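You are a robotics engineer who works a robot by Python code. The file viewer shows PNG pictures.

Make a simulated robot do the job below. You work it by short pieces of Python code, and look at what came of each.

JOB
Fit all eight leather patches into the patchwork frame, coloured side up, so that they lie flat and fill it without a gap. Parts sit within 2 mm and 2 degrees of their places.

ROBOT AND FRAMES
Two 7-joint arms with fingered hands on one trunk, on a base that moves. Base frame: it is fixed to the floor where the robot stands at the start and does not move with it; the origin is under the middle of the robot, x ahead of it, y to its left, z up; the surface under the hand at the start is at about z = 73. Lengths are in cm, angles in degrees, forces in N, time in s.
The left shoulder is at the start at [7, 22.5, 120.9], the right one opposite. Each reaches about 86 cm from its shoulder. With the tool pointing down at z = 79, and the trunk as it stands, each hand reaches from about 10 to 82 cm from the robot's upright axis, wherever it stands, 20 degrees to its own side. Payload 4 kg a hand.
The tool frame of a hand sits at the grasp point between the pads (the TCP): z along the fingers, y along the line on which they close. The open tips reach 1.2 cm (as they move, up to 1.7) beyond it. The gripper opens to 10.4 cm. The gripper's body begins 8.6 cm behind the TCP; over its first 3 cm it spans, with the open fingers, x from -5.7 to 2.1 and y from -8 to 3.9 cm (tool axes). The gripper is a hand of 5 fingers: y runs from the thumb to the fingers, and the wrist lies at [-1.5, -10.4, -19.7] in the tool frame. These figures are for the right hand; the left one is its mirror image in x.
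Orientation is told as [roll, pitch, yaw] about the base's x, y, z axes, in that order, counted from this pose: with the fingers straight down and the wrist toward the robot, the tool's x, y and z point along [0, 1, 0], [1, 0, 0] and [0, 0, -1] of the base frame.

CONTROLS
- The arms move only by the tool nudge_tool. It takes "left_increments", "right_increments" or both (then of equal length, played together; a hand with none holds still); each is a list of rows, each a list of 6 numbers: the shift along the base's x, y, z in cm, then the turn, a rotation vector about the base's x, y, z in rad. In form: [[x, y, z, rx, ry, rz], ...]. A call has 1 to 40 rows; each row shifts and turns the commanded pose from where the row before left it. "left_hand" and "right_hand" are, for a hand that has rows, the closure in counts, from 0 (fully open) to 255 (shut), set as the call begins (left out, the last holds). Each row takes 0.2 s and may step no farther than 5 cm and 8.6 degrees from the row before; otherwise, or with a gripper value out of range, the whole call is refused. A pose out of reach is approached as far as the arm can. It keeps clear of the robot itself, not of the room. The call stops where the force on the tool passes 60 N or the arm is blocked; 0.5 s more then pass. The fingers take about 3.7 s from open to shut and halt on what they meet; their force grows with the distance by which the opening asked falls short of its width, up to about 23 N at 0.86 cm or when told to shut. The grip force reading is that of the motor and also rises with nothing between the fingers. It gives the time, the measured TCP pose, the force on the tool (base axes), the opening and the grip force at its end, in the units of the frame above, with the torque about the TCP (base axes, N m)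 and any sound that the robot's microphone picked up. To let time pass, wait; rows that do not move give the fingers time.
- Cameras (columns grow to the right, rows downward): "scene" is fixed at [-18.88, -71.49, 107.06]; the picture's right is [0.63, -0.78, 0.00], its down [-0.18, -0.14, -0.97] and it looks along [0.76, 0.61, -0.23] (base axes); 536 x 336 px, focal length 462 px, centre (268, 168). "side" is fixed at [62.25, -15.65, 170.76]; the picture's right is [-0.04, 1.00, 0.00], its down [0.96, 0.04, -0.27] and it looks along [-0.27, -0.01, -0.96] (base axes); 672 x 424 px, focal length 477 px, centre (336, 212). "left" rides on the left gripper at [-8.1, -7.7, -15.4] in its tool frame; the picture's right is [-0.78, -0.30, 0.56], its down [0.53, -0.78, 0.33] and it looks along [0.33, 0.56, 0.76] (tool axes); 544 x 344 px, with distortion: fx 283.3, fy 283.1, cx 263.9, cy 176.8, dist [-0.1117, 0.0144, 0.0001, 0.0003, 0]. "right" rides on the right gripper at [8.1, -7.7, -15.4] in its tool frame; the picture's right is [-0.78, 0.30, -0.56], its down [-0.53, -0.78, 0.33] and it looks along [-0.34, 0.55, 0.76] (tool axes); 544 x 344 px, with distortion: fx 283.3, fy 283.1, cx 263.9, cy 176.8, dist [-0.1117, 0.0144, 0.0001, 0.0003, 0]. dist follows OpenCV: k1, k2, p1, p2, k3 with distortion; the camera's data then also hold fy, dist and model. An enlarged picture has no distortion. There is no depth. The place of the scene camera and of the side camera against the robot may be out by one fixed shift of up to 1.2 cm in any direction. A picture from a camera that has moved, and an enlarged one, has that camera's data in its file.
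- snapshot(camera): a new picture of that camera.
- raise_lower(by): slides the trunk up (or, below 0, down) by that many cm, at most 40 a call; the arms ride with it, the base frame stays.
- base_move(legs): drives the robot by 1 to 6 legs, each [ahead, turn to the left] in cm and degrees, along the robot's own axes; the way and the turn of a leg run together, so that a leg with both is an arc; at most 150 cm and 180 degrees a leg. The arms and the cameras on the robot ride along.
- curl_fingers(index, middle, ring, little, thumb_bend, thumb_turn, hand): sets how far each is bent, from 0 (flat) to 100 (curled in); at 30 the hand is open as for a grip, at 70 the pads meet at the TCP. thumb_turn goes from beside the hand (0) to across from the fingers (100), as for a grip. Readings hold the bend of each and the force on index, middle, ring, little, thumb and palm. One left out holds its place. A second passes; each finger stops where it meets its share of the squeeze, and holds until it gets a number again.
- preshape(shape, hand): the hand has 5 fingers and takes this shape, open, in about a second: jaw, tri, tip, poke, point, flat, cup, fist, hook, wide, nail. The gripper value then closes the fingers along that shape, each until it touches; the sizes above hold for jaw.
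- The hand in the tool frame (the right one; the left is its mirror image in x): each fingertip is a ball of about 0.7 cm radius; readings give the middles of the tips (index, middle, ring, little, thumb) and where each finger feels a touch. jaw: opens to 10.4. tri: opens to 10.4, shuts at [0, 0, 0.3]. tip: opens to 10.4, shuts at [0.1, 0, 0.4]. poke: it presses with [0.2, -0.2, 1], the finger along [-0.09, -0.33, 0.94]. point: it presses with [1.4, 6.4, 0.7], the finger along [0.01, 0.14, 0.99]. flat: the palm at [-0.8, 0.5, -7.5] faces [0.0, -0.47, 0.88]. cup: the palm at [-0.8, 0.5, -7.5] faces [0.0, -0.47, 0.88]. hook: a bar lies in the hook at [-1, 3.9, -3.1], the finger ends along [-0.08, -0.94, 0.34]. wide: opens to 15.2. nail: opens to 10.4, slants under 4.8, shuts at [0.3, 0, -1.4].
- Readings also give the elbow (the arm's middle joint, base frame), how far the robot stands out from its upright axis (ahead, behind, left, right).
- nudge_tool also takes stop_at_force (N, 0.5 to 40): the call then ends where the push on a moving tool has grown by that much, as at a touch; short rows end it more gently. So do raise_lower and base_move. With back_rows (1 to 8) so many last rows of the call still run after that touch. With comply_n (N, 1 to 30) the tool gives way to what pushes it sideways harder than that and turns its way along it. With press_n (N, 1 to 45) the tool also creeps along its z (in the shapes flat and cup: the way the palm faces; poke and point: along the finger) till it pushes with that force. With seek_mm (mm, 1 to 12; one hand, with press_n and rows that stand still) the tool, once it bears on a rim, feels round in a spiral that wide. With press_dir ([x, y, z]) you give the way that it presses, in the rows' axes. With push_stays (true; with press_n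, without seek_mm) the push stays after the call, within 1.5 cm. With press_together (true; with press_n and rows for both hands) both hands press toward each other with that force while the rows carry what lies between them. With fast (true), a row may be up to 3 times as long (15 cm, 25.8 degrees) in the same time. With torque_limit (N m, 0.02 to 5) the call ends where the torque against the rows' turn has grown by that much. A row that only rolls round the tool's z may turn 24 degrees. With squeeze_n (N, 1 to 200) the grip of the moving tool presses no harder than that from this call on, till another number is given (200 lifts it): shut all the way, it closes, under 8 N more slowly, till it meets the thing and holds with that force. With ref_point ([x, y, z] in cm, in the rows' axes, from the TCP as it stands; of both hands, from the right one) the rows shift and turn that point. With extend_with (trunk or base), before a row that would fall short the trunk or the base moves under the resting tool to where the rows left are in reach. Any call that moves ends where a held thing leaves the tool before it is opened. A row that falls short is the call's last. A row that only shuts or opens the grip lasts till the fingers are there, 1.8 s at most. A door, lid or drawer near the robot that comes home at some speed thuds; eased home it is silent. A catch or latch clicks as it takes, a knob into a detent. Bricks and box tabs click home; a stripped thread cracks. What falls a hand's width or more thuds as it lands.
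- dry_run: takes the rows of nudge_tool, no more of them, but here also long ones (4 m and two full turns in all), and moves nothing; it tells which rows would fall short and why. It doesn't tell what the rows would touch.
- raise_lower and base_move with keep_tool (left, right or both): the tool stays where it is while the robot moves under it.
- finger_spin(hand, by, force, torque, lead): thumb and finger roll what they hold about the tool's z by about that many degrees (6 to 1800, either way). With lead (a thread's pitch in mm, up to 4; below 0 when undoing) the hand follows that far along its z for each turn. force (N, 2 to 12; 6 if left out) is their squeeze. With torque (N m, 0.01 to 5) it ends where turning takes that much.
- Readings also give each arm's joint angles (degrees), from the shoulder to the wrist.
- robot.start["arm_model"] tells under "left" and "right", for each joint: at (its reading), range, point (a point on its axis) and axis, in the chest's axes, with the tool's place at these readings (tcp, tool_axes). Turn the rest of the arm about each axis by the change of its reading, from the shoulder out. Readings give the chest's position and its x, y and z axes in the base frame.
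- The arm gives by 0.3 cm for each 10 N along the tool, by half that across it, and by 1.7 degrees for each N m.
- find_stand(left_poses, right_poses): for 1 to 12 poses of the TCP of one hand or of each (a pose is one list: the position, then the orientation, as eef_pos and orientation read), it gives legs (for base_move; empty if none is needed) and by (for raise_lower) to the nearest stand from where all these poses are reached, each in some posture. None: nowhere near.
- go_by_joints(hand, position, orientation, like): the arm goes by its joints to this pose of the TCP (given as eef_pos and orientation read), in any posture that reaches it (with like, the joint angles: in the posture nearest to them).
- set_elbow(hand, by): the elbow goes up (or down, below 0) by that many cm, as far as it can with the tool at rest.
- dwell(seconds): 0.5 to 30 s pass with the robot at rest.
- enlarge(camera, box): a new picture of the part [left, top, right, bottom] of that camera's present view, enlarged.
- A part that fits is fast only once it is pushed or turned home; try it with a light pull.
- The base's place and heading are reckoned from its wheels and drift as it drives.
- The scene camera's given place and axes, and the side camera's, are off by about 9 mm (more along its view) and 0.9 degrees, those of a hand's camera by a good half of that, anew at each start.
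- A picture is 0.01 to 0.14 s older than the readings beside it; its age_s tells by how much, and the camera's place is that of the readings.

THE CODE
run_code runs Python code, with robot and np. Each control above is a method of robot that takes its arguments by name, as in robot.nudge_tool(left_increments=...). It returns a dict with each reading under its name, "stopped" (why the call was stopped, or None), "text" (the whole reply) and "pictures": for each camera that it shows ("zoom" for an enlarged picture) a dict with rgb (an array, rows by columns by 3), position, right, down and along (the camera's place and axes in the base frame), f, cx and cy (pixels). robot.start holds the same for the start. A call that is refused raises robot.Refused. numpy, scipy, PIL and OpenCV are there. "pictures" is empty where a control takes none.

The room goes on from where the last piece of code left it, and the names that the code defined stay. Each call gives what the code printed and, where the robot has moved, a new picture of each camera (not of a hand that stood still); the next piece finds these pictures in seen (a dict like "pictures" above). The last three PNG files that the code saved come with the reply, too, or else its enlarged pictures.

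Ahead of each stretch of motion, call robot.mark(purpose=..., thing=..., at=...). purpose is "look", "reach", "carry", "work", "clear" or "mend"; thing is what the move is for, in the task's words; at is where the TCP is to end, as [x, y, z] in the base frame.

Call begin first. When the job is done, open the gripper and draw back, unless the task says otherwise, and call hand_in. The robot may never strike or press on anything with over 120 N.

Request:
begin()

```text
The code runs in /workdir/runs/start0.
t: 0.0
left_eef_pos: [60.11, 5.27, 102.24]
left_orientation: [-0.1, -0.1, 0.1]
left_ft_force: [-1.1, -0.2, -1.1]
left_ft_torque: [0.02, 0.0, 0.0]
left_opening: 10.38
left_grasp_force: 0.0
left_shape: jaw
left_bend: [30.0, 30.0, 30.0, 30.0, 30.0, 97.0]
left_finger forces: [0.0, 0.0, 0.0, 0.0, 0.1, 0.1]
left_fingertips: [[-0.61, 5.74, 0.22], [1.05, 5.92, 0.32], [2.84, 5.95, -0.03], [4.26, 5.76, -1.91], [-0.01, -5.91, 0.2]]
left_joint angles: [52.3, 6.0, -35.4, 96.8, 14.1, -105.6, 37.4]
left_elbow: [34.29, 25.04, 101.98]
right_eef_pos: [41.05, -38.07, 105.38]
right_orientation: [0.1, 0.1, -0.1]
right_ft_force: [-1.2, 0.7, -1.0]
right_ft_torque: [-0.03, 0.01, 0.0]
right_opening: 10.36
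right_grasp_force: 0.0
right_shape: jaw
right_bend: [30.0, 30.0, 30.0, 30.0, 30.0, 97.0]
right_finger forces: [0.1, 0.1, 0.1, 0.0, 0.0, 0.0]
right_fingertips: [[0.62, 5.8, 0.33], [-1.06, 5.91, 0.39], [-2.85, 5.83, -0.02], [-4.33, 5.67, -1.9], [-0.03, -5.89, 0.21]]
right_joint angles: [30.7, 108.7, -31.1, 132.6, 78.1, -50.0, 42.7]
right_elbow: [3.55, -54.27, 129.64]
trunk travel left (down, up): [-70.4, 23.6]
robot x, y, heading: [0.09, -0.27, 0.3]
stands out: [67.7, 27.0, 31.4, 61.7]
chest position: [0.02, 0.04, 120.91]
chest axes: [[1.0, 0.0, -0.0002], [0.0, 1.0, 0.0002], [0.0002, -0.0002, 1.0]]
at 0 s; pictures: scene, right, left, side
```

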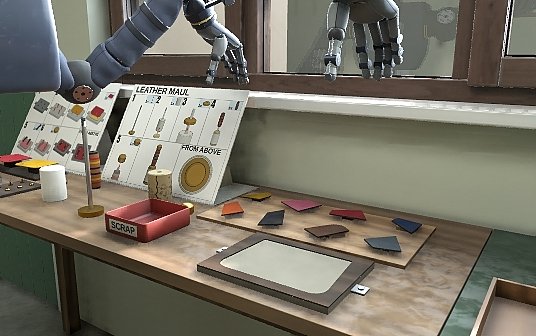

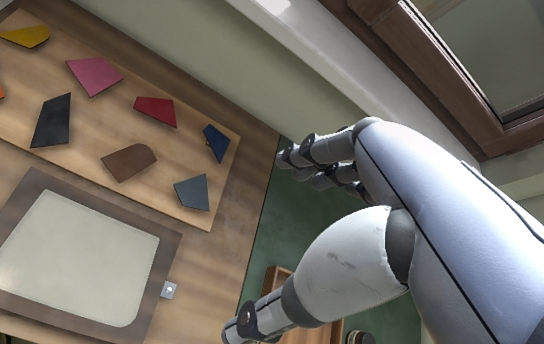

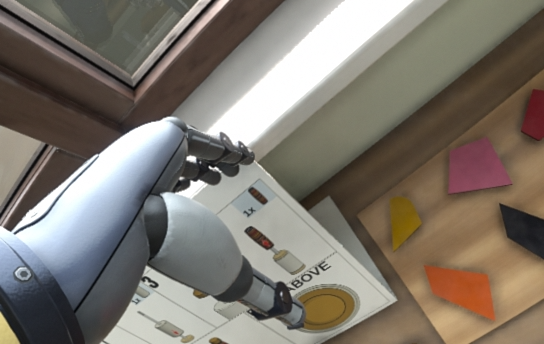

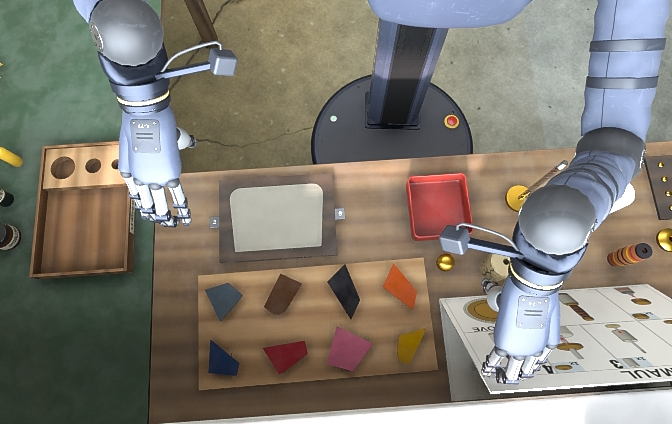

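```python
import os
print(os.getcwd(), os.listdir('.'))
print(robot.start.keys())
for k,v in robot.start['pictures'].items():
    print(k, {a:(b if a!='rgb' else b.shape) for a,b in v.items()})
z1=robot.enlarge(camera='side', box=[190,160,360,272])
z2=robot.enlarge(camera='side', box=[190,250,450,400])
z3=robot.enlarge(camera='scene', box=[185,170,445,330])
for z in (z1,z2,z3):
    print(z['text']); print({a:(b if a!='rgb' else b.shape) for a,b in z['pictures']['zoom'].items()})
```

```text
/workdir/runs/start0 ['now.json', '.link', '.new', '.mark', '.shown', 'printed.txt', 'pics']
dict_keys(['stopped', 'text', 't', 'left_eef_pos', 'left_orientation', 'left_ft_force', 'left_ft_torque', 'left_opening', 'left_grasp_force', 'left_shape', 'left_bend', 'left_finger forces', 'left_fingertips', 'left_joint angles', 'left_elbow', 'right_eef_pos', 'right_orientation', 'right_ft_force', 'right_ft_torque', 'right_opening', 'right_grasp_force', 'right_shape', 'right_bend', 'right_finger forces', 'right_fingertips', 'right_joint angles', 'right_elbow', 'trunk travel left (down, up)', 'robot x, y, heading', 'stands out', 'chest position', 'chest axes', 'pictures', 'arm_model'])
scene {'position': array([-18.88, -71.49, 107.06]), 'right': array([ 0.6281, -0.7781,  0.    ]), 'down': array([-0.179 , -0.1445, -0.9732]), 'along': array([ 0.7572,  0.6113, -0.23  ]), 'f': 461.6, 'cx': 268.0, 'cy': 168.0, 'age_s': 0.084, 'rgb': (336, 536, 3)}
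right {'position': array([ 33.44, -29.96, 120.7 ]), 'right': array([ 0.2954, -0.7777,  0.555 ]), 'down': array([-0.7776, -0.5332, -0.3333]), 'along': array([ 0.555 , -0.3331, -0.7622]), 'f': 283.3, 'cx': 263.9, 'cy': 176.8, 'fy': 283.1, 'dist': array([-1.117e-01,  1.440e-02,  1.000e-04,  3.000e-04,  0.000e+00]), 'model': 'radial', 'age_s': 0.025, 'rgb': (344, 544, 3)}
left {'position': array([ 52.35,  -2.81, 117.47]), 'right': array([-0.2956, -0.7765, -0.5565]), 'down': array([-0.7771,  0.5342, -0.3326]), 'along': array([ 0.5556,  0.3341, -0.7613]), 'f': 283.3, 'cx': 263.9, 'cy': 176.8, 'fy': 283.1, 'dist': array([-1.117e-01,  1.440e-02,  1.000e-04,  3.000e-04,  0.000e+00]), 'model': 'radial', 'age_s': 0.029, 'rgb': (344, 544, 3)}
side {'position': array([ 62.25, -15.65, 170.76]), 'right': array([-0.0385,  0.9993,  0.    ]), 'down': array([ 0.9633,  0.0371, -0.2658]), 'along': array([-0.2656, -0.0102, -0.964 ]), 'f': 476.6, 'cx': 336.0, 'cy': 212.0, 'age_s': 0.066, 'rgb': (424, 672, 3)}
3.79 times; it has an f, cx and cy of its own
{'position': array([ 62.25, -15.65, 170.76]), 'right': array([-0.0385,  0.9993,  0.    ]), 'down': array([ 0.9633,  0.0371, -0.2658]), 'along': array([-0.2656, -0.0102, -0.964 ]), 'f': 1804.1, 'cx': 566.9, 'cy': 196.9, 'age_s': 0.066, 'rgb': (424, 672, 3)}
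2.58 times; it has an f, cx and cy of its own
{'position': array([ 62.25, -15.65, 170.76]), 'right': array([-0.0385,  0.9993,  0.    ]), 'down': array([ 0.9633,  0.0371, -0.2658]), 'along': array([-0.2656, -0.0102, -0.964 ]), 'f': 1231.7, 'cx': 377.4, 'cy': -80.1, 'age_s': 0.066, 'rgb': (424, 672, 3)}
2.06 times; it has an f, cx and cy of its own
{'position': array([-18.88, -71.49, 107.06]), 'right': array([ 0.6281, -0.7781,  0.    ]), 'down': array([-0.179 , -0.1445, -0.9732]), 'along': array([ 0.7572,  0.6113, -0.23  ]), 'f': 951.6, 'cx': 171.1, 'cy': -1.0, 'age_s': 0.084, 'rgb': (336, 536, 3)}
at 0 s; pictures: 002_zoom.png, 003_zoom.png, 004_zoom.png
```

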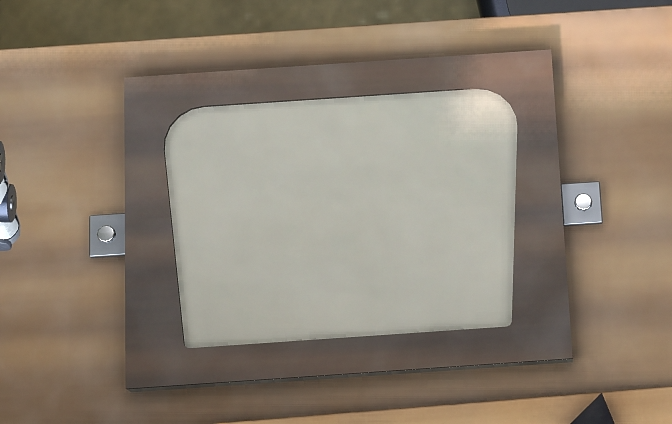

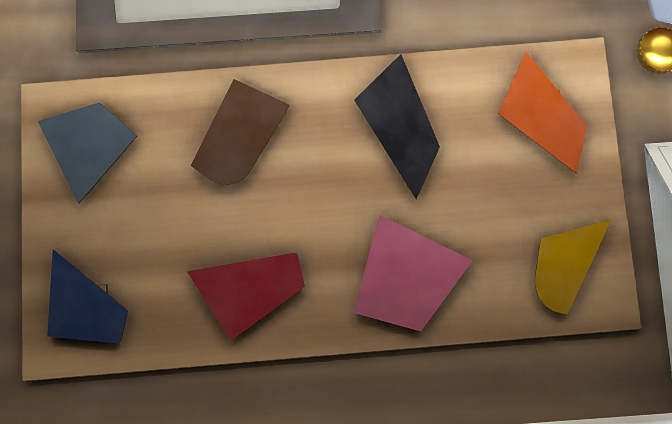

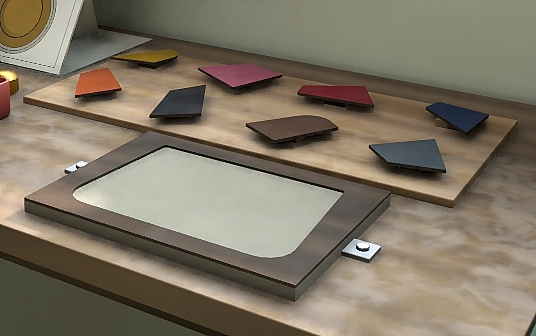

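```python
z1=robot.enlarge(camera='scene', box=[345,205,435,261])
z2=robot.enlarge(camera='scene', box=[245,190,335,246])
z3=robot.enlarge(camera='scene', box=[290,250,380,316])
```

```text
at 0 s; pictures: 005_zoom.png, 006_zoom.png, 007_zoom.png
```

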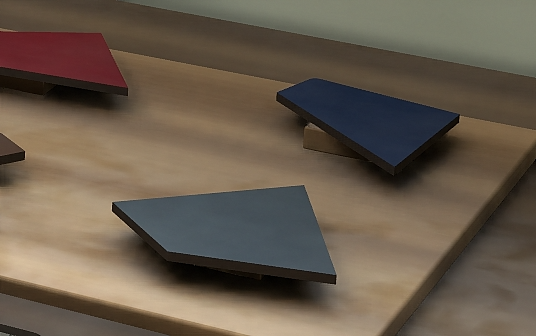

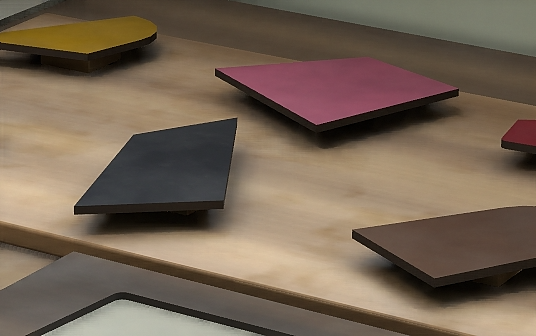

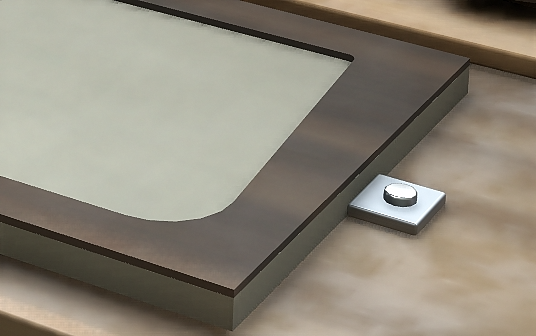

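```python
import cv2, pickle
from PIL import Image
def zoom(cam, box):
    return robot.enlarge(camera=cam, box=[float(b) for b in box])['pictures']['zoom']
def ray(p,u,v):
    u=np.asarray(u,float); v=np.asarray(v,float)
    if 'dist' in p and p.get('dist') is not None:
        K=np.array([[p['f'],0,p['cx']],[0,p.get('fy',p['f']),p['cy']],[0,0,1.]])
        pts=cv2.undistortPoints(np.stack([u,v],-1).reshape(-1,1,2),K,np.array(p['dist'])).reshape(u.shape+(2,))
        x,y=pts[...,0],pts[...,1]
    else:
        x=(u-p['cx'])/p['f']; y=(v-p['cy'])/p.get('fy',p['f'])
    return x[...,None]*p['right']+y[...,None]*p['down']+p['along']
def back(p,u,v,z):
    d=ray(p,u,v); t=(z-p['position'][2])/d[...,2]
    return p['position']+t[...,None]*d
def proj(p,X):
    X=np.asarray(X,float)-p['position']
    x=X@p['right']/(X@p['along']); y=X@p['down']/(X@p['along'])
    if 'dist' in p and p.get('dist') is not None:
        k1,k2,p1,p2,k3=p['dist']; r2=x*x+y*y; s=1+k1*r2+k2*r2*r2+k3*r2**3
        x,y=x*s+2*p1*x*y+p2*(r2+2*x*x), y*s+p1*(r2+2*y*y)+2*p2*x*y
    return np.stack([p['cx']+p['f']*x,p['cy']+p.get('fy',p['f'])*y],-1)
def save(name,img): Image.fromarray(np.ascontiguousarray(img).astype(np.uint8)).save(name)
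cent={'grey':(223,299),'brown':(283,294),'black':(344,290),'orange':(401,285),'blue':(223,358),'red':(286,357),'pink':(349,348),'yellow':(411,346)}
SZ={}
for k,(u,v) in cent.items():
    SZ[k]=zoom('side',[u-56,v-35,u+56,v+35])
    print(k,SZ[k]['f'],SZ[k]['cx'],SZ[k]['cy'],SZ[k]['rgb'].shape)
SZ['frame']=zoom('side',[221,182,333,252.6])
print(SZ['frame']['f'],SZ['frame']['cx'],SZ['frame']['cy'])
save('a.png',np.vstack([np.hstack([SZ[k]['rgb'][:,136:536] for k in ['grey','brown','black','orange']]),np.hstack([SZ[k]['rgb'][:,136:536] for k in ['blue','red','pink','yellow']])]))
save('b.png',SZ['frame']['rgb'])
print(robot.start['arm_model']['right'])
```

```text
grey 2859.3 1014.0 -310.0 (424, 672, 3)
brown 2859.3 654.0 -280.0 (424, 672, 3)
black 2859.3 288.0 -256.0 (424, 672, 3)
orange 2859.3 -54.0 -226.0 (424, 672, 3)
blue 2859.3 1014.0 -664.0 (424, 672, 3)
red 2859.3 636.0 -658.0 (424, 672, 3)
pink 2859.3 258.0 -604.0 (424, 672, 3)
yellow 2859.3 -114.0 -592.0 (424, 672, 3)
2859.3 690.0 180.2
{'at': [30.72, 108.67, -31.12, 132.59, 78.11, -50.03, 42.71], 'range': [[-66.0, 170.0], [-23.0, 147.0], [-147.0, 147.0], [2.0, 144.0], [-164.0, 164.0], [-115.0, 115.0], [-172.0, 172.0]], 'point': [[6.98, -15.48, 0.01], [6.98, -22.48, 0.01], [5.36, -31.86, 2.74], [3.56, -54.07, 9.13], [12.95, -50.54, 7.83], [30.59, -39.59, 4.16], [33.89, -39.59, -0.23]], 'axis': [[0.0, -1.0, 0.0002], [-0.8596, -0.0001, -0.511], [-0.1636, -0.9473, 0.2753], [0.0297, 0.2742, 0.9612], [0.8367, 0.5193, -0.174], [0.5413, -0.7355, 0.4074], [0.6015, 0.0002, -0.7989]], 'slides': [False, False, False, False, False, False, False], 'tcp': [41.02, -38.08, -15.57], 'tool_axes': [[0.0008, 1.0, 0.0008], [1.0, -0.0008, -0.0004], [-0.0004, 0.0008, -1.0]]}
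at 0 s; pictures: a.png, b.png
```

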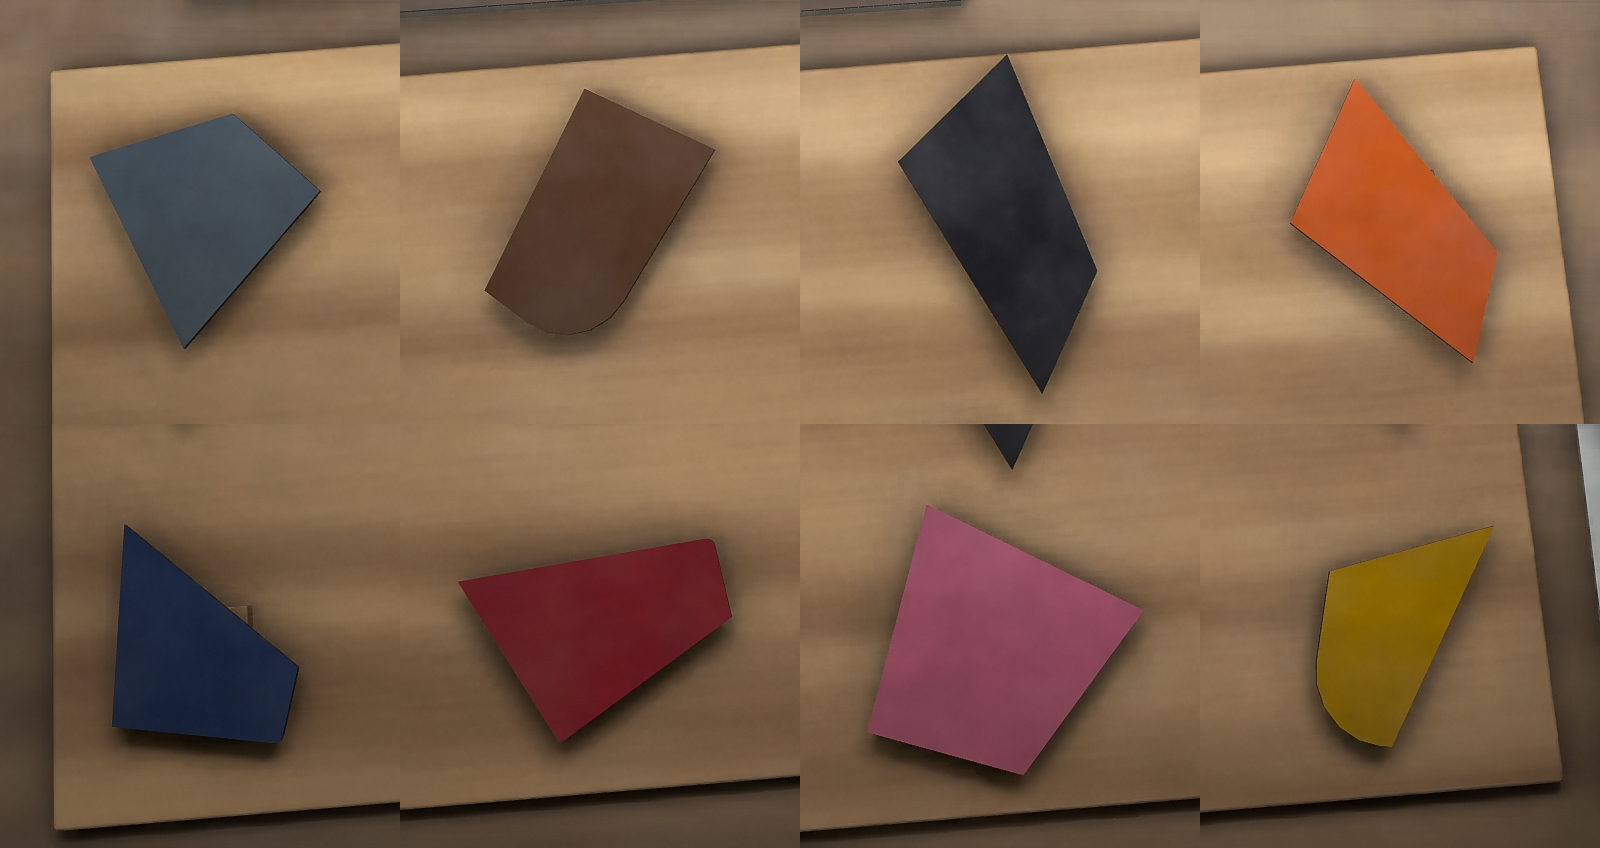

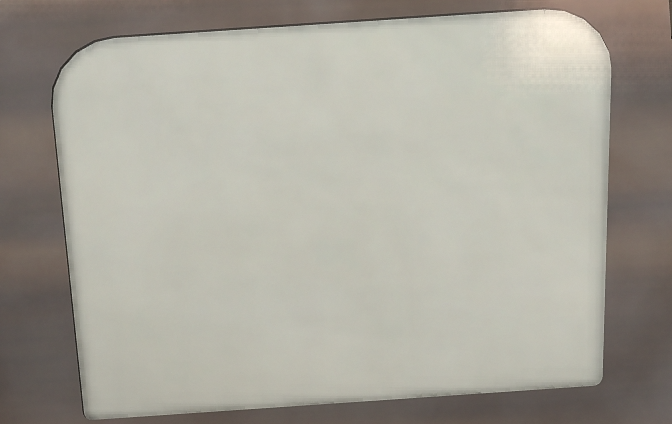

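```python
P0=robot.start['pictures']
names=['grey','brown','black','orange','blue','red','pink','yellow']
mont={'grey':[(91,157),(233,113),(320,190),(184,347)],
'brown':[(584,89),(715,149),(587,357),(485,290)],
'black':[(1007,54),(1097,270),(1042,393),(898,161)],
'orange':[(1355,78),(1497,252),(1473,362),(1291,222)],
'blue':[(125,524),(298,666),(282,743),(112,725)],
'red':[(459,581),(713,538),(731,616),(560,742)],
'pink':[(927,505),(1142,609),(1024,774),(868,733)],
'yellow':[(1330,571),(1493,526),(1391,747),(1308,735)]}
spx={}
for i,k in enumerate(names):
    spx[k]=np.array(mont[k],float)-[400*(i%4)-136,424*(i//4)]
    W=back(SZ[k],spx[k][:,0],spx[k][:,1],75.0)
    print(k,np.round(W[:,:2],2).tolist(),np.round(np.linalg.norm(W-np.roll(W,-1,0),axis=1),2))
RZ={}
rc={'grey':(193,192),'brown':(128,162),'black':(53,120),'blue':(216,143),'red':(155,110),'pink':(94,75),'yellow':(30,36)}
for k,(u,v) in rc.items():
    u=max(u,54);v=max(v,34)
    RZ[k]=zoom('right',[u-54,v-34,u+54,v+34])
RZ['frame']=zoom('right',[0,160,280,338])
for k in RZ: print(k,{a:b for a,b in RZ[k].items() if a!='rgb'})
save('a.png',np.vstack([np.hstack([RZ[k]['rgb'] for k in ['grey','brown','black']]),np.hstack([RZ[k]['rgb'] for k in ['blue','red','pink']]),np.hstack([RZ[k]['rgb'] for k in ['yellow','frame','frame']])]))
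```

```text
grey [[52.97, -42.19], [51.33, -37.61], [53.76, -34.48], [58.99, -38.46]] [4.86 3.96 6.58 7.08]
brown [[49.13, -27.37], [50.96, -22.86], [57.89, -26.66], [55.87, -30.16]] [4.87 7.9  4.05 7.3 ]
black [[46.63, -14.39], [53.71, -11.18], [57.75, -12.88], [50.37, -17.91]] [7.77 4.38 8.93 5.13]
orange [[46.05, -4.62], [51.7, 0.13], [55.32, -0.68], [50.97, -6.72]] [7.38 3.71 7.44 5.35]
blue [[62.43, -40.02], [66.58, -34.03], [68.93, -34.32], [68.6, -39.77]] [7.3  2.36 5.46 6.17]
red [[63.62, -29.81], [61.97, -21.71], [64.37, -21.0], [68.41, -26.21]] [8.27 2.5  6.6  5.98]
pink [[59.0, -15.61], [62.0, -8.55], [67.2, -12.21], [66.15, -17.22]] [7.67 6.36 5.12 7.33]
yellow [[60.23, -3.39], [58.61, 1.91], [65.6, -1.43], [65.34, -4.08]] [5.54 7.75 2.66 5.15]
grey {'position': array([ 33.44, -29.96, 120.7 ]), 'right': array([ 0.2954, -0.7777,  0.555 ]), 'down': array([-0.7776, -0.5332, -0.3333]), 'along': array([ 0.555 , -0.3331, -0.7622]), 'f': 1383.5, 'cx': 626.4, 'cy': 96.3, 'age_s': 0.025}
brown {'position': array([ 33.44, -29.96, 120.7 ]), 'right': array([ 0.2954, -0.7777,  0.555 ]), 'down': array([-0.7776, -0.5332, -0.3333]), 'along': array([ 0.555 , -0.3331, -0.7622]), 'f': 1299.4, 'cx': 923.5, 'cy': 244.9, 'age_s': 0.025}
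black {'position': array([ 33.44, -29.96, 120.7 ]), 'right': array([ 0.2954, -0.7777,  0.555 ]), 'down': array([-0.7776, -0.5332, -0.3333]), 'along': array([ 0.555 , -0.3331, -0.7622]), 'f': 1121.1, 'cx': 1184.1, 'cy': 423.4, 'age_s': 0.025}
blue {'position': array([ 33.44, -29.96, 120.7 ]), 'right': array([ 0.2954, -0.7777,  0.555 ]), 'down': array([-0.7776, -0.5332, -0.3333]), 'along': array([ 0.555 , -0.3331, -0.7622]), 'f': 1397.1, 'cx': 513.7, 'cy': 343.2, 'age_s': 0.025}
red {'position': array([ 33.44, -29.96, 120.7 ]), 'right': array([ 0.2954, -0.7777,  0.555 ]), 'down': array([-0.7776, -0.5332, -0.3333]), 'along': array([ 0.555 , -0.3331, -0.7622]), 'f': 1317.0, 'cx': 800.5, 'cy': 497.3, 'age_s': 0.025}
pink {'position': array([ 33.44, -29.96, 120.7 ]), 'right': array([ 0.2954, -0.7777,  0.555 ]), 'down': array([-0.7776, -0.5332, -0.3333]), 'along': array([ 0.555 , -0.3331, -0.7622]), 'f': 1178.7, 'cx': 1039.0, 'cy': 632.9, 'age_s': 0.025}
yellow {'position': array([ 33.44, -29.96, 120.7 ]), 'right': array([ 0.2954, -0.7777,  0.555 ]), 'down': array([-0.7776, -0.5332, -0.3333]), 'along': array([ 0.555 , -0.3331, -0.7622]), 'f': 1048.1, 'cx': 1151.8, 'cy': 762.7, 'age_s': 0.025}
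frame {'position': array([ 33.44, -29.96, 120.7 ]), 'right': array([ 0.2954, -0.7777,  0.555 ]), 'down': array([-0.7776, -0.5332, -0.3333]), 'along': array([ 0.555 , -0.3331, -0.7622]), 'f': 472.3, 'cx': 515.3, 'cy': 31.3, 'age_s': 0.025}
at 0 s; pictures: a.png
```

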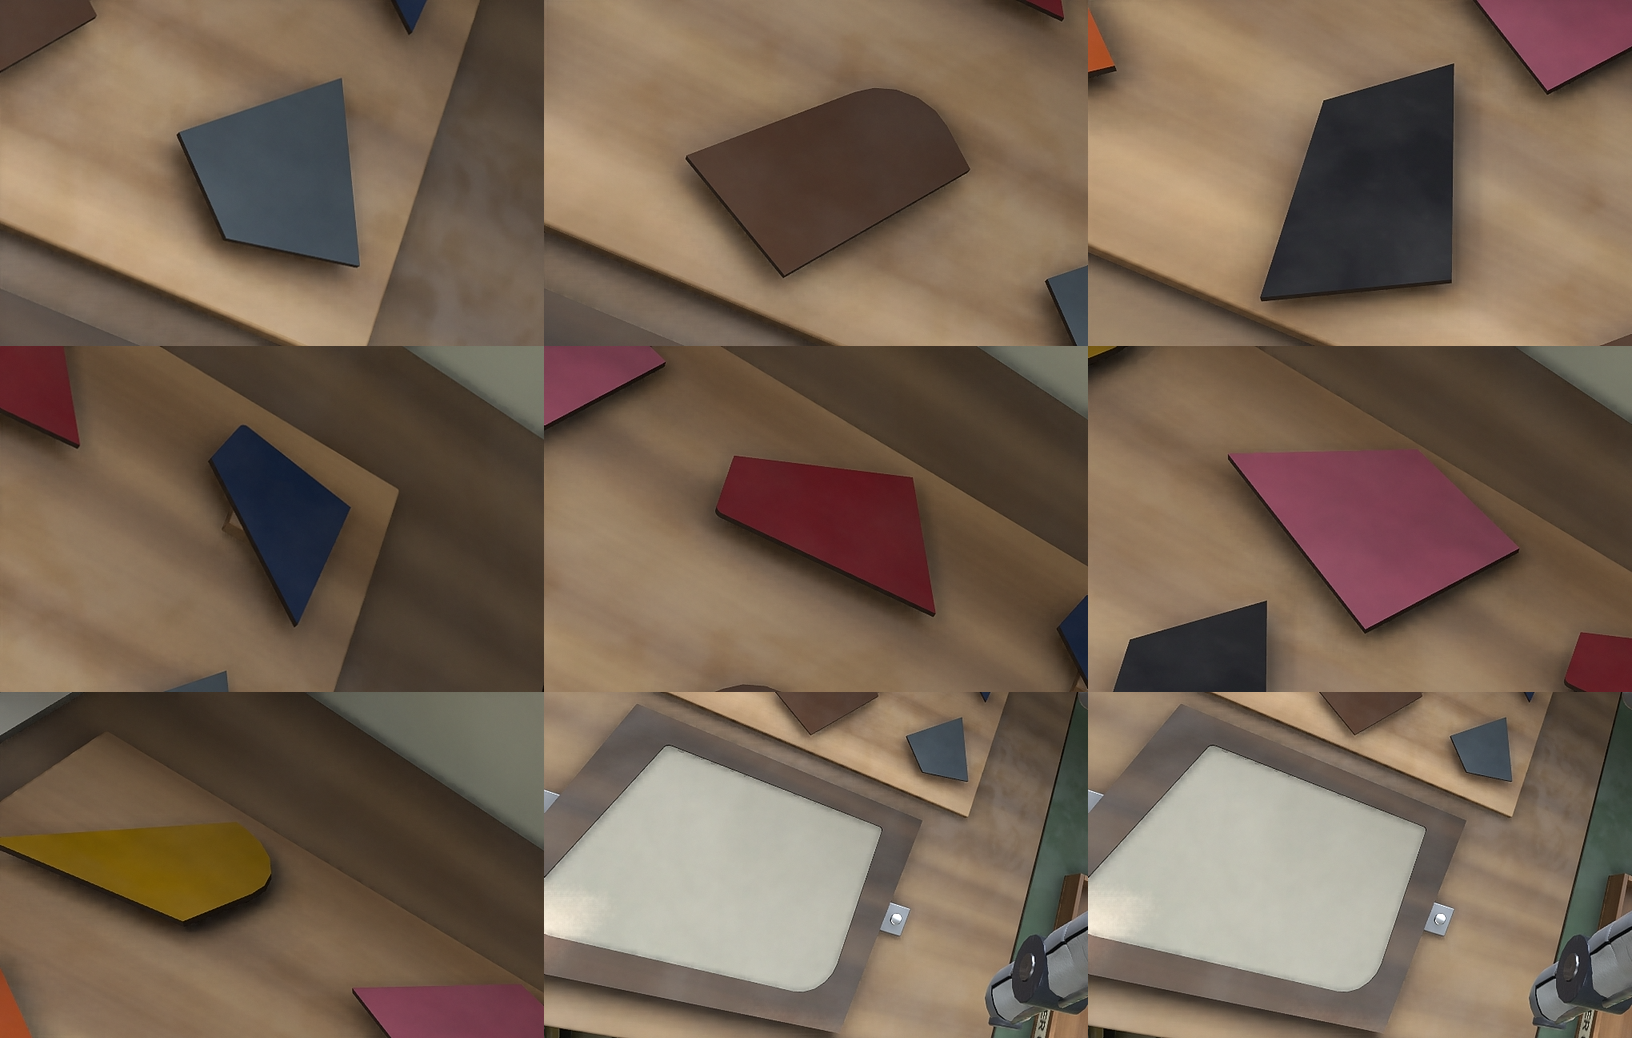

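```python
CZ={}
cc={'grey':(383,243),'brown':(326,231),'black':(271,218),'orange':(232,208),'blue':(406,225),'red':(347,214),'pink':(301,205),'yellow':(256,196)}
for k,(u,v) in cc.items():
    CZ[k]=zoom('scene',[u-44,v-28,u+45,v+28])
save('a.png',np.vstack([np.hstack([CZ[k]['rgb'][68:268,68:468] for k in names[:4]]),np.hstack([CZ[k]['rgb'][68:268,68:468] for k in names[4:]])]))
LZ={}
lc={'orange':(460,290),'yellow':(404,221),'pink':(478,167)}
for k,(u,v) in lc.items():
    LZ[k]=zoom('left',[u-63,v-40,u+63,v+40])
save('b.png',np.hstack([LZ[k]['rgb'] for k in lc]))
CZ['frame']=zoom('scene',[190,215,380,334])
SZ['frame2']=zoom('side',[200,165,360,266])
save('c.png',np.hstack([np.pad(CZ['frame']['rgb'],((0,88),(0,0),(0,0))),SZ['frame2']['rgb']]))
```

```text
at 0 s; pictures: a.png, b.png, c.png
```

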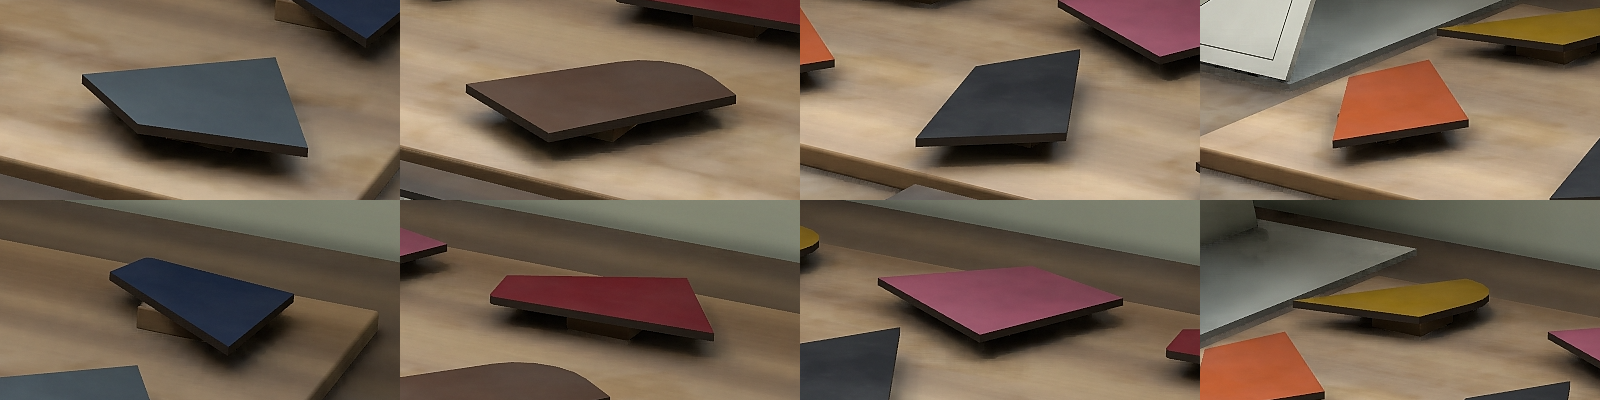

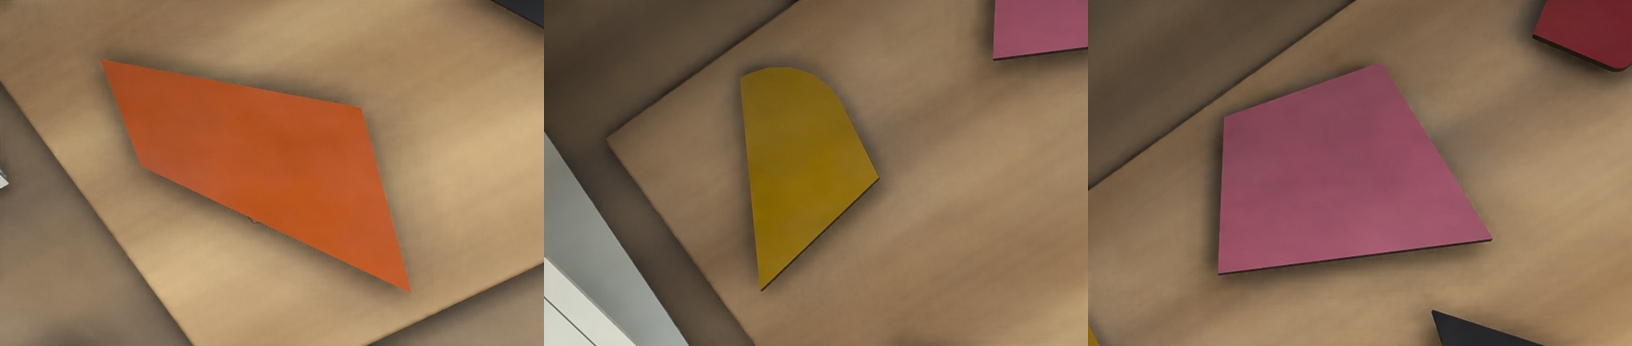

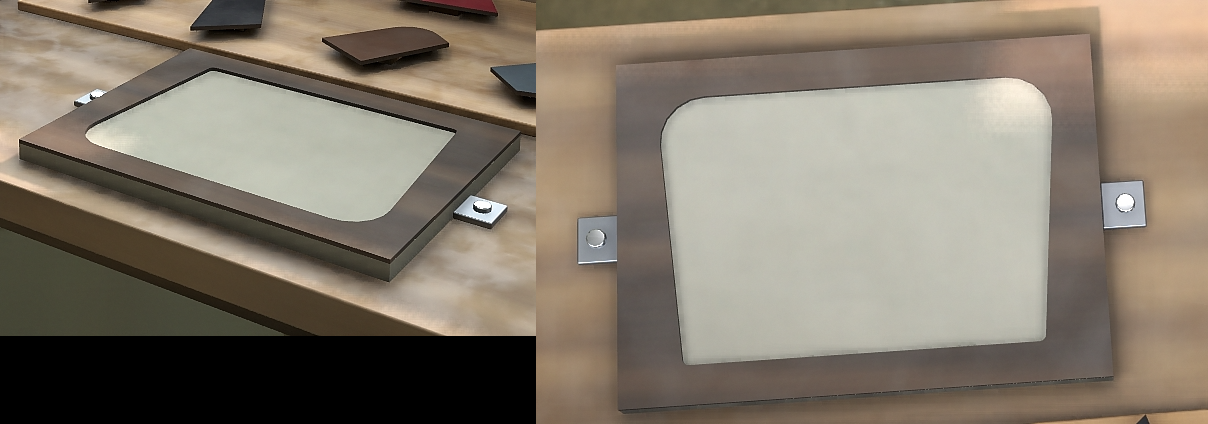

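```python
from scipy.ndimage import map_coordinates, gaussian_filter
from scipy.optimize import least_squares
from scipy.spatial.transform import Rotation as Rot
def edge_pts(img,a,b,inward,t0=0.1,t1=0.9,w=5,n=40,thr=0.35):
    # returns subpixel points (array coords) of first colour change going outward
    a=np.array(a,float);b=np.array(b,float);d=(b-a)/np.linalg.norm(b-a);nr=np.array([-d[1],d[0]])
    if nr@(inward-a)>0: nr=-nr
    s=np.arange(-w,w+0.01,0.25); out=[]
    im=img.astype(float)
    for t in np.linspace(t0,t1,n):
        c=a+(b-a)*t
        pr=0
        for o in (-1.5,-0.75,0,0.75,1.5):
            q=c+o*d+s[:,None]*nr
            pr=pr+np.stack([map_coordinates(im[...,ch],[q[:,1],q[:,0]],order=1,mode='nearest') for ch in range(3)],1)/5
        if c[0]<w or c[1]<w or c[0]>img.shape[1]-w-1 or c[1]>img.shape[0]-w-1: continue
        L=pr@np.array([.299,.587,.114])
        g=np.abs(L[4:]-L[:-4])+0.25*np.linalg.norm((pr[4:]-pr[:-4])-(L[4:]-L[:-4])[:,None],axis=1); sg=s[2:-2]
        m=g.max()
        if m<4: continue
        idx=[i for i in range(1,len(g)-1) if g[i]>=g[i-1] and g[i]>=g[i+1] and g[i]>max(thr*m,4)]
        if not idx: continue
        i=idx[0]
        # climb to the best of the close peaks
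        lo=max(0,i-3);hi=min(len(g),i+4)
        ww=np.clip(g[lo:hi]-0.5*g[i],0,None)
        out.append(c+nr*(ww@sg[lo:hi])/ww.sum())
    return np.array(out)
def fit_line(P):
    keep=np.ones(len(P),bool)
    best=None
    rng=np.random.default_rng(0)
    for _ in range(60):
        i,j=rng.choice(len(P),2,replace=False)
        d=P[j]-P[i]
        if np.linalg.norm(d)<1e-6: continue
        n=np.array([-d[1],d[0]])/np.linalg.norm(d); r=np.abs((P-P[i])@n); sc=np.minimum(r,0.6).sum()
        if best is None or sc<best[0]: best=(sc,r<0.6)
    keep=best[1]
    c=P[keep].mean(0);u,s,vt=np.linalg.svd(P[keep]-c);n=vt[1]
    return n,n@c,keep.mean(),np.std((P[keep]-c)@n)
def refine(img,poly,rounded={},w=5):
    poly=np.array(poly,float)
    for it in range(2):
        L=[];N=len(poly);q=[]
        for i in range(N):
            j=(i+1)%N
            t0=rounded.get(i,(0,0.08))[1]; t1=1-rounded.get(j,(0.08,0))[0]
            P=edge_pts(img,poly[i],poly[j],poly.mean(0),t0,t1,w=w if it==0 else 3)
            l=fit_line(P);L.append(l);q.append(round(l[2],2))
        poly=np.array([np.linalg.solve(np.array([L[i-1][0],L[i][0]]),[L[i-1][1],L[i][1]]) for i in range(N)])
    return poly,q
rnd={'brown':{2:(0.3,0.58)},'yellow':{3:(0.8,0.45)},'blue':{2:(0.2,0.1)},'red':{1:(0.08,0.2)}}
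cm={'grey':[(307,148),(137,126),(82,74),(276,57)],'brown':[(547,134),(466,84),(664,55),(736,95)],'black':[(916,138),(974,66),(1080,49),(1066,133)],'orange':[(1333,140),(1349,76),(1428,60),(1468,120)],'blue':[(228,347),(110,272),(146,257),(293,293)],'red':[(713,333),(489,296),(507,275),(688,278)],'pink':[(980,334),(878,277),(1031,266),(1123,298)],'yellow':[(1423,315),(1293,301),(1466,278),(1505,290)]}
rm={'grey':[(358,264),(226,237),(180,133),(342,78)],'brown':[(784,274),(688,155),(915,72),(969,169)],'black':[(1261,296),(1324,100),(1454,64),(1452,279)],'blue':[(297,622),(212,457),(244,423),(350,507)],'red':[(935,611),(716,509),(735,456),(913,477)],'pink':[(1366,627),(1229,454),(1418,448),(1518,548)],'yellow':[(184,920),(-12,838),(240,822),(285,875)]}
lm={'orange':[(410,292),(140,165),(101,59),(361,108)],'yellow':[(878,178),(761,289),(741,76),(815,52)],'pink':[(1491,238),(1219,272),(1224,117),(1380,63)]}
OBS={}
vis=[]
for i,k in enumerate(names):
    items=[('side',SZ[k],spx[k]),('scene',CZ[k],np.array(cm[k],float)-[400*(i%4)-68,200*(i//4)-68])]
    if k in rm:
        j=list(rm).index(k); items.append(('right',RZ[k],np.array(rm[k],float)-[544*(j%3),346*(j//3)]))
    if k in lm:
        j=list(lm).index(k); items.append(('left',LZ[k],np.array(lm[k],float)-[544*j,0]))
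    for cam,p,poly in items:
        try:
            r,q=refine(p['rgb'],poly,rnd.get(k,{}))
        except Exception as e:
            print(k,cam,'fail',e); r=poly;q=None
        OBS[k,cam]=(p,r)
        print(k,cam,np.round(np.linalg.norm(r-poly,axis=1),1),q)
```

```text
grey side [2.2 1.3 1.1 1.7] [np.float64(1.0), np.float64(1.0), np.float64(1.0), np.float64(1.0)]
grey scene [0.9 2.5 0.5 1.2] [np.float64(1.0), np.float64(1.0), np.float64(1.0), np.float64(1.0)]
grey right [2.2 0.9 2.  1.1] [np.float64(1.0), np.float64(1.0), np.float64(1.0), np.float64(1.0)]
brown side [0.9 1.  8.7 1.2] [np.float64(1.0), np.float64(1.0), np.float64(1.0), np.float64(1.0)]
brown scene [ 1.7  0.8 15.9  0.5] [np.float64(1.0), np.float64(1.0), np.float64(1.0), np.float64(1.0)]
brown right [0.9 2.2 3.8 0.9] [np.float64(1.0), np.float64(1.0), np.float64(1.0), np.float64(1.0)]
black side [0.4 0.4 0.8 1. ] [np.float64(1.0), np.float64(1.0), np.float64(1.0), np.float64(1.0)]
black scene [1.1 1.  0.9 1.5] [np.float64(1.0), np.float64(1.0), np.float64(0.65), np.float64(1.0)]
black right [1.7 0.9 1.3 0.7] [np.float64(1.0), np.float64(1.0), np.float64(1.0), np.float64(1.0)]
orange side [0.7 0.7 0.3 0.9] [np.float64(1.0), np.float64(1.0), np.float64(1.0), np.float64(1.0)]
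orange scene [1.1 1.  1.  1.2] [np.float64(0.92), np.float64(1.0), np.float64(1.0), np.float64(1.0)]
orange left [1.3 1.1 1.5 0.8] [np.float64(1.0), np.float64(0.88), np.float64(0.95), np.float64(1.0)]
blue side [2.  0.9 1.9 1.7] [np.float64(0.55), np.float64(1.0), np.float64(1.0), np.float64(1.0)]
blue scene [0.7 1.  1.1 1. ] [np.float64(1.0), np.float64(1.0), np.float64(1.0), np.float64(1.0)]
blue right [2.3 1.4 1.8 0.4] [np.float64(1.0), np.float64(1.0), np.float64(1.0), np.float64(1.0)]
red side [1.9 1.4 0.9 1.5] [np.float64(1.0), np.float64(0.82), np.float64(1.0), np.float64(1.0)]
red scene [0.8 1.1 0.6 1.8] [np.float64(1.0), np.float64(1.0), np.float64(1.0), np.float64(1.0)]
red right [2.3 1.6 1.8 0.7] [np.float64(1.0), np.float64(1.0), np.float64(1.0), np.float64(1.0)]
pink side [1.6 1.5 1.4 1.7] [np.float64(1.0), np.float64(1.0), np.float64(1.0), np.float64(0.98)]
pink scene [0.8 0.9 0.6 0.6] [np.float64(1.0), np.float64(0.9), np.float64(1.0), np.float64(1.0)]
pink right [2.2 2.1 1.2 1.4] [np.float64(1.0), np.float64(1.0), np.float64(1.0), np.float64(1.0)]
pink left [1.7 2.  0.5 1.5] [np.float64(1.0), np.float64(1.0), np.float64(1.0), np.float64(1.0)]
yellow side [0.6 0.9 0.1 3.1] [np.float64(1.0), np.float64(1.0), np.float64(1.0), np.float64(1.0)]
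yellow scene [4.5 1.4 0.5 5.4] [np.float64(1.0), np.float64(0.75), np.float64(1.0), np.float64(1.0)]
yellow right [ 1.9  3.5  3.5 15.4] [np.float64(1.0), np.float64(0.85), np.float64(1.0), np.float64(1.0)]
yellow left [1.2 1.9 2.  3.7] [np.float64(1.0), np.float64(0.95), np.float64(1.0), np.float64(1.0)]
at 0 s; pictures: none, as the robot has not moved
```

```python
fo_side,q=refine(SZ['frame2']['rgb'],np.array([(617,65),(1089,34),(1113,376),(618,409)],float)-[536,0],w=3);print(fo_side,q)
fo_scene,q=refine(CZ['frame']['rgb'],[(390,261),(19,140),(187,49),(521,132)],w=3);print(fo_scene,q)
OBS['fo','side']=(SZ['frame2'],fo_side);OBS['fo','scene']=(CZ['frame'],fo_scene)
W=back(SZ['frame2'],fo_side[:,0],fo_side[:,1],74.5); print(W, proj(RZ['frame'],W))
def adj(p,d):
    # d: 3 shift in camera axes, 3 rotvec in camera axes
    R=np.array([p['right'],p['down'],p['along']]).T
    u,s,vt=np.linalg.svd(R);R=u@vt
    R2=R@Rot.from_rotvec(d[3:6]).as_matrix()
    q=dict(p);q['position']=p['position']+R@d[:3];q['right'],q['down'],q['along']=R2.T
    return q
cams=['side','scene','right','left']
keys=names+['fo']
def unpack(x):
    D={c:x[6*i:6*i+6] for i,c in enumerate(cams)};o=24
    zp,zf=x[o],x[o+1];o+=2
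    PT={}
    for k in keys:
        xy=x[o:o+8].reshape(4,2);o+=8
        PT[k]=np.c_[xy,np.full(4,zf if k=='fo' else zp)]
    PT['blue'][:,2]=x[o:o+4]
    return D,PT
def res(x,show=False):
    D,PT=unpack(x);r=[]
    for (k,c),(p,uv) in OBS.items():
        e=proj(adj(p,D[c]),PT[k])-(uv+0.5)
        w=np.ones(4)
        if k=='brown':w[2]=0.2
        if k=='yellow':w[3]=0.1;w[2]=0.4
        if show: print(k,c,np.round(e.ravel(),1))
        r.append((e*w[:,None]).ravel()/0.7)
    for c in cams:
        s=(0.8,0.009) if c in('side','scene') else (0.3,0.005)
        r.append(D[c][:3]/s[0]);r.append(D[c][3:]/s[1])
    return np.concatenate(r)
x0=np.r_[np.zeros(24),75,74.5,np.concatenate([back(OBS[k,'side'][0],*OBS[k,'side'][1].T,75)[:,:2].ravel() for k in keys]),[75]*4]
sol=least_squares(res,x0,loss='soft_l1')
res(sol.x,True)
D,PT=unpack(sol.x)
for c in cams: print(c,np.round(D[c][:3],2),np.round(np.degrees(D[c][3:]),2))
for k in keys: print(k,np.round(PT[k],2).tolist(),np.round(np.linalg.norm(PT[k]-np.roll(PT[k],-1,0),axis=1),2))
```

```text
[[ 80.15678984  64.61929994]
 [553.17121578  33.37896281]
 [576.91510945 375.48992919]
 [ 80.75796322 409.30942586]] [np.float64(1.0), np.float64(1.0), np.float64(1.0), np.float64(0.79)]
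[[389.76196727 259.01631466]
 [ 18.38647042 138.74743364]
 [189.56640013  47.57935162]
 [520.71682529 130.61991029]] [np.float64(1.0), np.float64(0.95), np.float64(1.0), np.float64(1.0)]
[[ 29.6973445  -41.8808825   74.5       ]
 [ 27.08720524 -17.91752975  74.5       ]
 [ 44.71550158 -16.03896016  74.5       ]
 [ 47.30117097 -40.02084795  74.5       ]] [[ 292.87004201  345.23441258]
 [-114.11004087  268.79987813]
 [  90.41452466   21.14391   ]
 [ 375.19531936  133.24288032]]
grey side [ 0.1 -0.1  0.3 -0.1  0.2 -0.1  0.1 -0.1]
grey scene [ 0.1  0.   0.2  0.   0.2 -0.1  0.1 -0. ]
grey right [ 0.1 -0.1  0.  -0.   0.  -0.   0.1 -0. ]
brown side [-0.  -0.1  0.1  0.   0.2 -0.1 -0.   0. ]
brown scene [ 0.2  0.1  0.2  0.   0.3 -0.   0.   0.1]
brown right [-0.2 -0.1 -0.1  0.1 -0.1  0.  -0.1 -0. ]
black side [-0.  -0.1  0.1  0.  -0.1  0.1 -0.1  0. ]
black scene [ 0.1  0.   0.1 -0.1 -0.6  0.1 -0.9  0.1]
black right [-0.1 -0.1 -0.1  0.1  0.2  0.   0.4 -0.2]
orange side [-0.  -0.2  0.   0.3 -0.   0.2  0.   0.2]
orange scene [-0.  -0.1 -0.1  0.   0.1 -0.  -0.  -0.1]
orange left [-0.  -0.1  0.1  0.1  0.   0.3  0.1  0.1]
blue side [-0.2  0.4 -0.3  0.4  0.  -0.1 -0.  -0.1]
blue scene [-0.3 -0.2 -0.4 -0.2  0.1  0.  -0.   0.1]
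blue right [-0.1  0.6 -0.2  0.5  0.  -0.1  0.1 -0.1]
red side [-0.1 -0.1  0.1 -0.1  0.2 -0.1  0.1 -0.1]
red scene [-0.   0.   0.1 -0.1  0.1 -0.   0.2  0. ]
red right [-0.  -0.2  0.1 -0.   0.1 -0.   0.  -0.2]
pink side [-0.   0.   0.1 -0.   0.  -0.  -0.2  0.1]
pink scene [ 0.   0.   0.  -0.   0.3  0.1 -0.1 -0. ]
pink right [-0.1 -0.1 -0.1  0.1 -0.1 -0.1 -0.  -0.1]
pink left [ 0.  -0.1  0.  -0.2  0.   0.1  0.1  0.1]
yellow side [-0.1 -0.1  0.1 -0.4 -0.1  0.1  0.3 -1. ]
yellow scene [-0.  -0.   0.2  0.  -0.6  0.1  1.6 -0.6]
yellow right [-0.   0.  -0.1  0.2  0.4  0.2 -0.9  0.1]
yellow left [-0.1 -0.1 -0.2 -0.3 -0.2  0.2 -0.3 -0.8]
fo side [-0.2  0.   0.   0.  -0.   0.1  0.1  0. ]
fo scene [-0.2 -0.2  0.   0.  -0.1  0.1  0.1  0.1]
side [ 0.04  0.45 -0.04] [-0.33 -0.21  0.32]
scene [-0.02 -0.51 -0.7 ] [-0.09 -0.18 -0.42]
right [-0.14 -0.08  1.11] [-0.09  0.12 -0.24]
left [-0.04  0.07 -0.55] [-0.04  0.06  0.21]
grey [[53.86, -42.59, 75.03], [52.26, -37.96, 75.03], [54.72, -34.83, 75.03], [59.95, -38.86, 75.03]] [4.89 3.98 6.6  7.14]
brown [[50.08, -27.68, 75.03], [51.96, -23.21, 75.03], [59.13, -27.09, 75.03], [56.83, -30.55, 75.03]] [4.85 8.15 4.15 7.33]
black [[47.68, -14.72, 75.03], [54.78, -11.53, 75.03], [58.82, -13.25, 75.03], [51.42, -18.27, 75.03]] [7.78 4.39 8.93 5.15]
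orange [[47.18, -4.97, 75.03], [52.8, -0.25, 75.03], [56.43, -1.08, 75.03], [52.07, -7.1, 75.03]] [7.34 3.72 7.43 5.34]
blue [[63.3, -40.45, 75.05], [67.51, -34.45, 75.05], [69.88, -34.79, 75.03], [69.55, -40.21, 75.03]] [7.33 2.39 5.43 6.26]
red [[64.58, -30.26, 75.03], [62.93, -22.11, 75.03], [65.38, -21.38, 75.03], [69.41, -26.64, 75.03]] [8.31 2.56 6.62 6.03]
pink [[59.98, -16.01, 75.03], [63.07, -8.9, 75.03], [68.26, -12.65, 75.03], [67.13, -17.67, 75.03]] [7.75 6.4  5.14 7.33]
yellow [[61.31, -3.81, 75.03], [59.69, 1.53, 75.03], [66.68, -1.85, 75.03], [66.31, -4.55, 75.03]] [5.58 7.77 2.72 5.05]
fo [[30.63, -42.11, 74.39], [28.17, -18.14, 74.39], [45.76, -16.34, 74.39], [48.22, -40.34, 74.39]] [24.1  17.68 24.12 17.68]
at 0 s; pictures: none, as the robot has not moved
```

```python
def refine_out(img,poly,ts,w=4):
    poly=np.array(poly,float)
    for it in range(2):
        L=[];N=len(poly);q=[]
        for i in range(N):
            j=(i+1)%N;m=(poly[i]+poly[j])/2
            P=edge_pts(img,poly[i],poly[j],m+(m-poly.mean(0)),ts[i][0],ts[i][1],w=w+3 if it==0 else w,thr=0.12)
            l=fit_line(P);L.append(l);q.append(float(round(l[2],2)))
        poly=np.array([np.linalg.solve(np.array([L[i-1][0],L[i][0]]),[L[i-1][1],L[i][1]]) for i in range(N)])
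    return poly,q
ts=[(0.16,0.84),(0.22,0.94),(0.05,0.95),(0.06,0.78)]
fi_side,q=refine_out(SZ['frame']['rgb'],[(44,40),(612,5),(602,385),(84,420)],ts);print(fi_side,q)
zf=PT['fo'][0,2]
FI=back(adj(SZ['frame'],D['side']),*(fi_side+0.5).T,zf);print(FI,np.linalg.norm(FI-np.roll(FI,-1,0),axis=1))
pc=adj(CZ['frame'],D['scene'])
fi_scene,q=refine_out(pc['rgb'],proj(pc,FI)-0.5,ts,w=2);print(q,back(pc,*(fi_scene+0.5).T,zf))
def angs(P):
    P=P[:,:2];a=np.roll(P,1,0)-P;b=np.roll(P,-1,0)-P
    return np.degrees(np.arccos((a*b).sum(1)/np.linalg.norm(a,axis=1)/np.linalg.norm(b,axis=1)))
def area(P): return 0.5*(P[:,0]*np.roll(P[:,1],-1)-P[:,1]*np.roll(P[:,0],-1)).sum()
print('frame',np.round(angs(FI),1),area(FI))
for k in names: print(k,np.round(angs(PT[k]),1),np.round(np.linalg.norm(PT[k]-np.roll(PT[k],-1,0),axis=1),2),round(area(PT[k]),2))
print(sum(area(PT[k]) for k in names))
z1=zoom('scene',[320,240,409,296]); z2=zoom('scene',[235,222,324,278])
save('a.png',cv2.resize(np.hstack([z1['rgb'],z2['rgb']]),None,fx=1.5,fy=1.5,interpolation=cv2.INTER_CUBIC))
```

```text
[[ 43.81654974  39.96627415]
 [612.65517108   2.25591451]
 [601.92280494 384.71956097]
 [ 82.9520443  420.05879589]] [1.0, 0.68, 0.98, 0.98]
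[[ 32.39371294 -39.96429078  74.38840274]
 [ 30.33647353 -19.90039977  74.38840274]
 [ 44.12428174 -19.70123103  74.38840274]
 [ 45.93632237 -37.36196434  74.38840274]] [20.16908417 13.78924666 17.75345016 13.79037248]
[0.98, 0.95, 1.0, 0.88] [[ 32.37812881 -39.96611023  74.38840274]
 [ 30.32677929 -19.90142232  74.38840274]
 [ 44.11165012 -19.71387938  74.38840274]
 [ 45.91875995 -37.36949052  74.38840274]]
frame [85. 85. 95. 95.] -260.46737684587646
grey [ 77.5 122.8  90.6  69.1] [4.89 3.98 6.6  7.14] -30.18
brown [ 90.2  84.3  84.9 100.6] [4.85 8.15 4.15 7.33] -34.61
black [ 67.7 132.7  57.3 102.4] [7.78 4.39 8.93 5.15] -35.05
orange [ 63.5 127.3  66.9 102.4] [7.34 3.72 7.43 5.34] -30.24
blue [ 52.8 116.8  94.8  95.6] [7.33 2.39 5.43 6.26] -24.72
red [ 64.6  95.1 110.9  89.4] [8.31 2.56 6.62 6.03] -30.56
pink [ 79.6  77.6 113.2  89.6] [7.75 6.4  5.14 7.33] -43.08
yellow [115.2  47.3 107.9  89.6] [5.58 7.77 2.72 5.05] -22.83
-251.26517566261234
at 0 s; pictures: a.png
```

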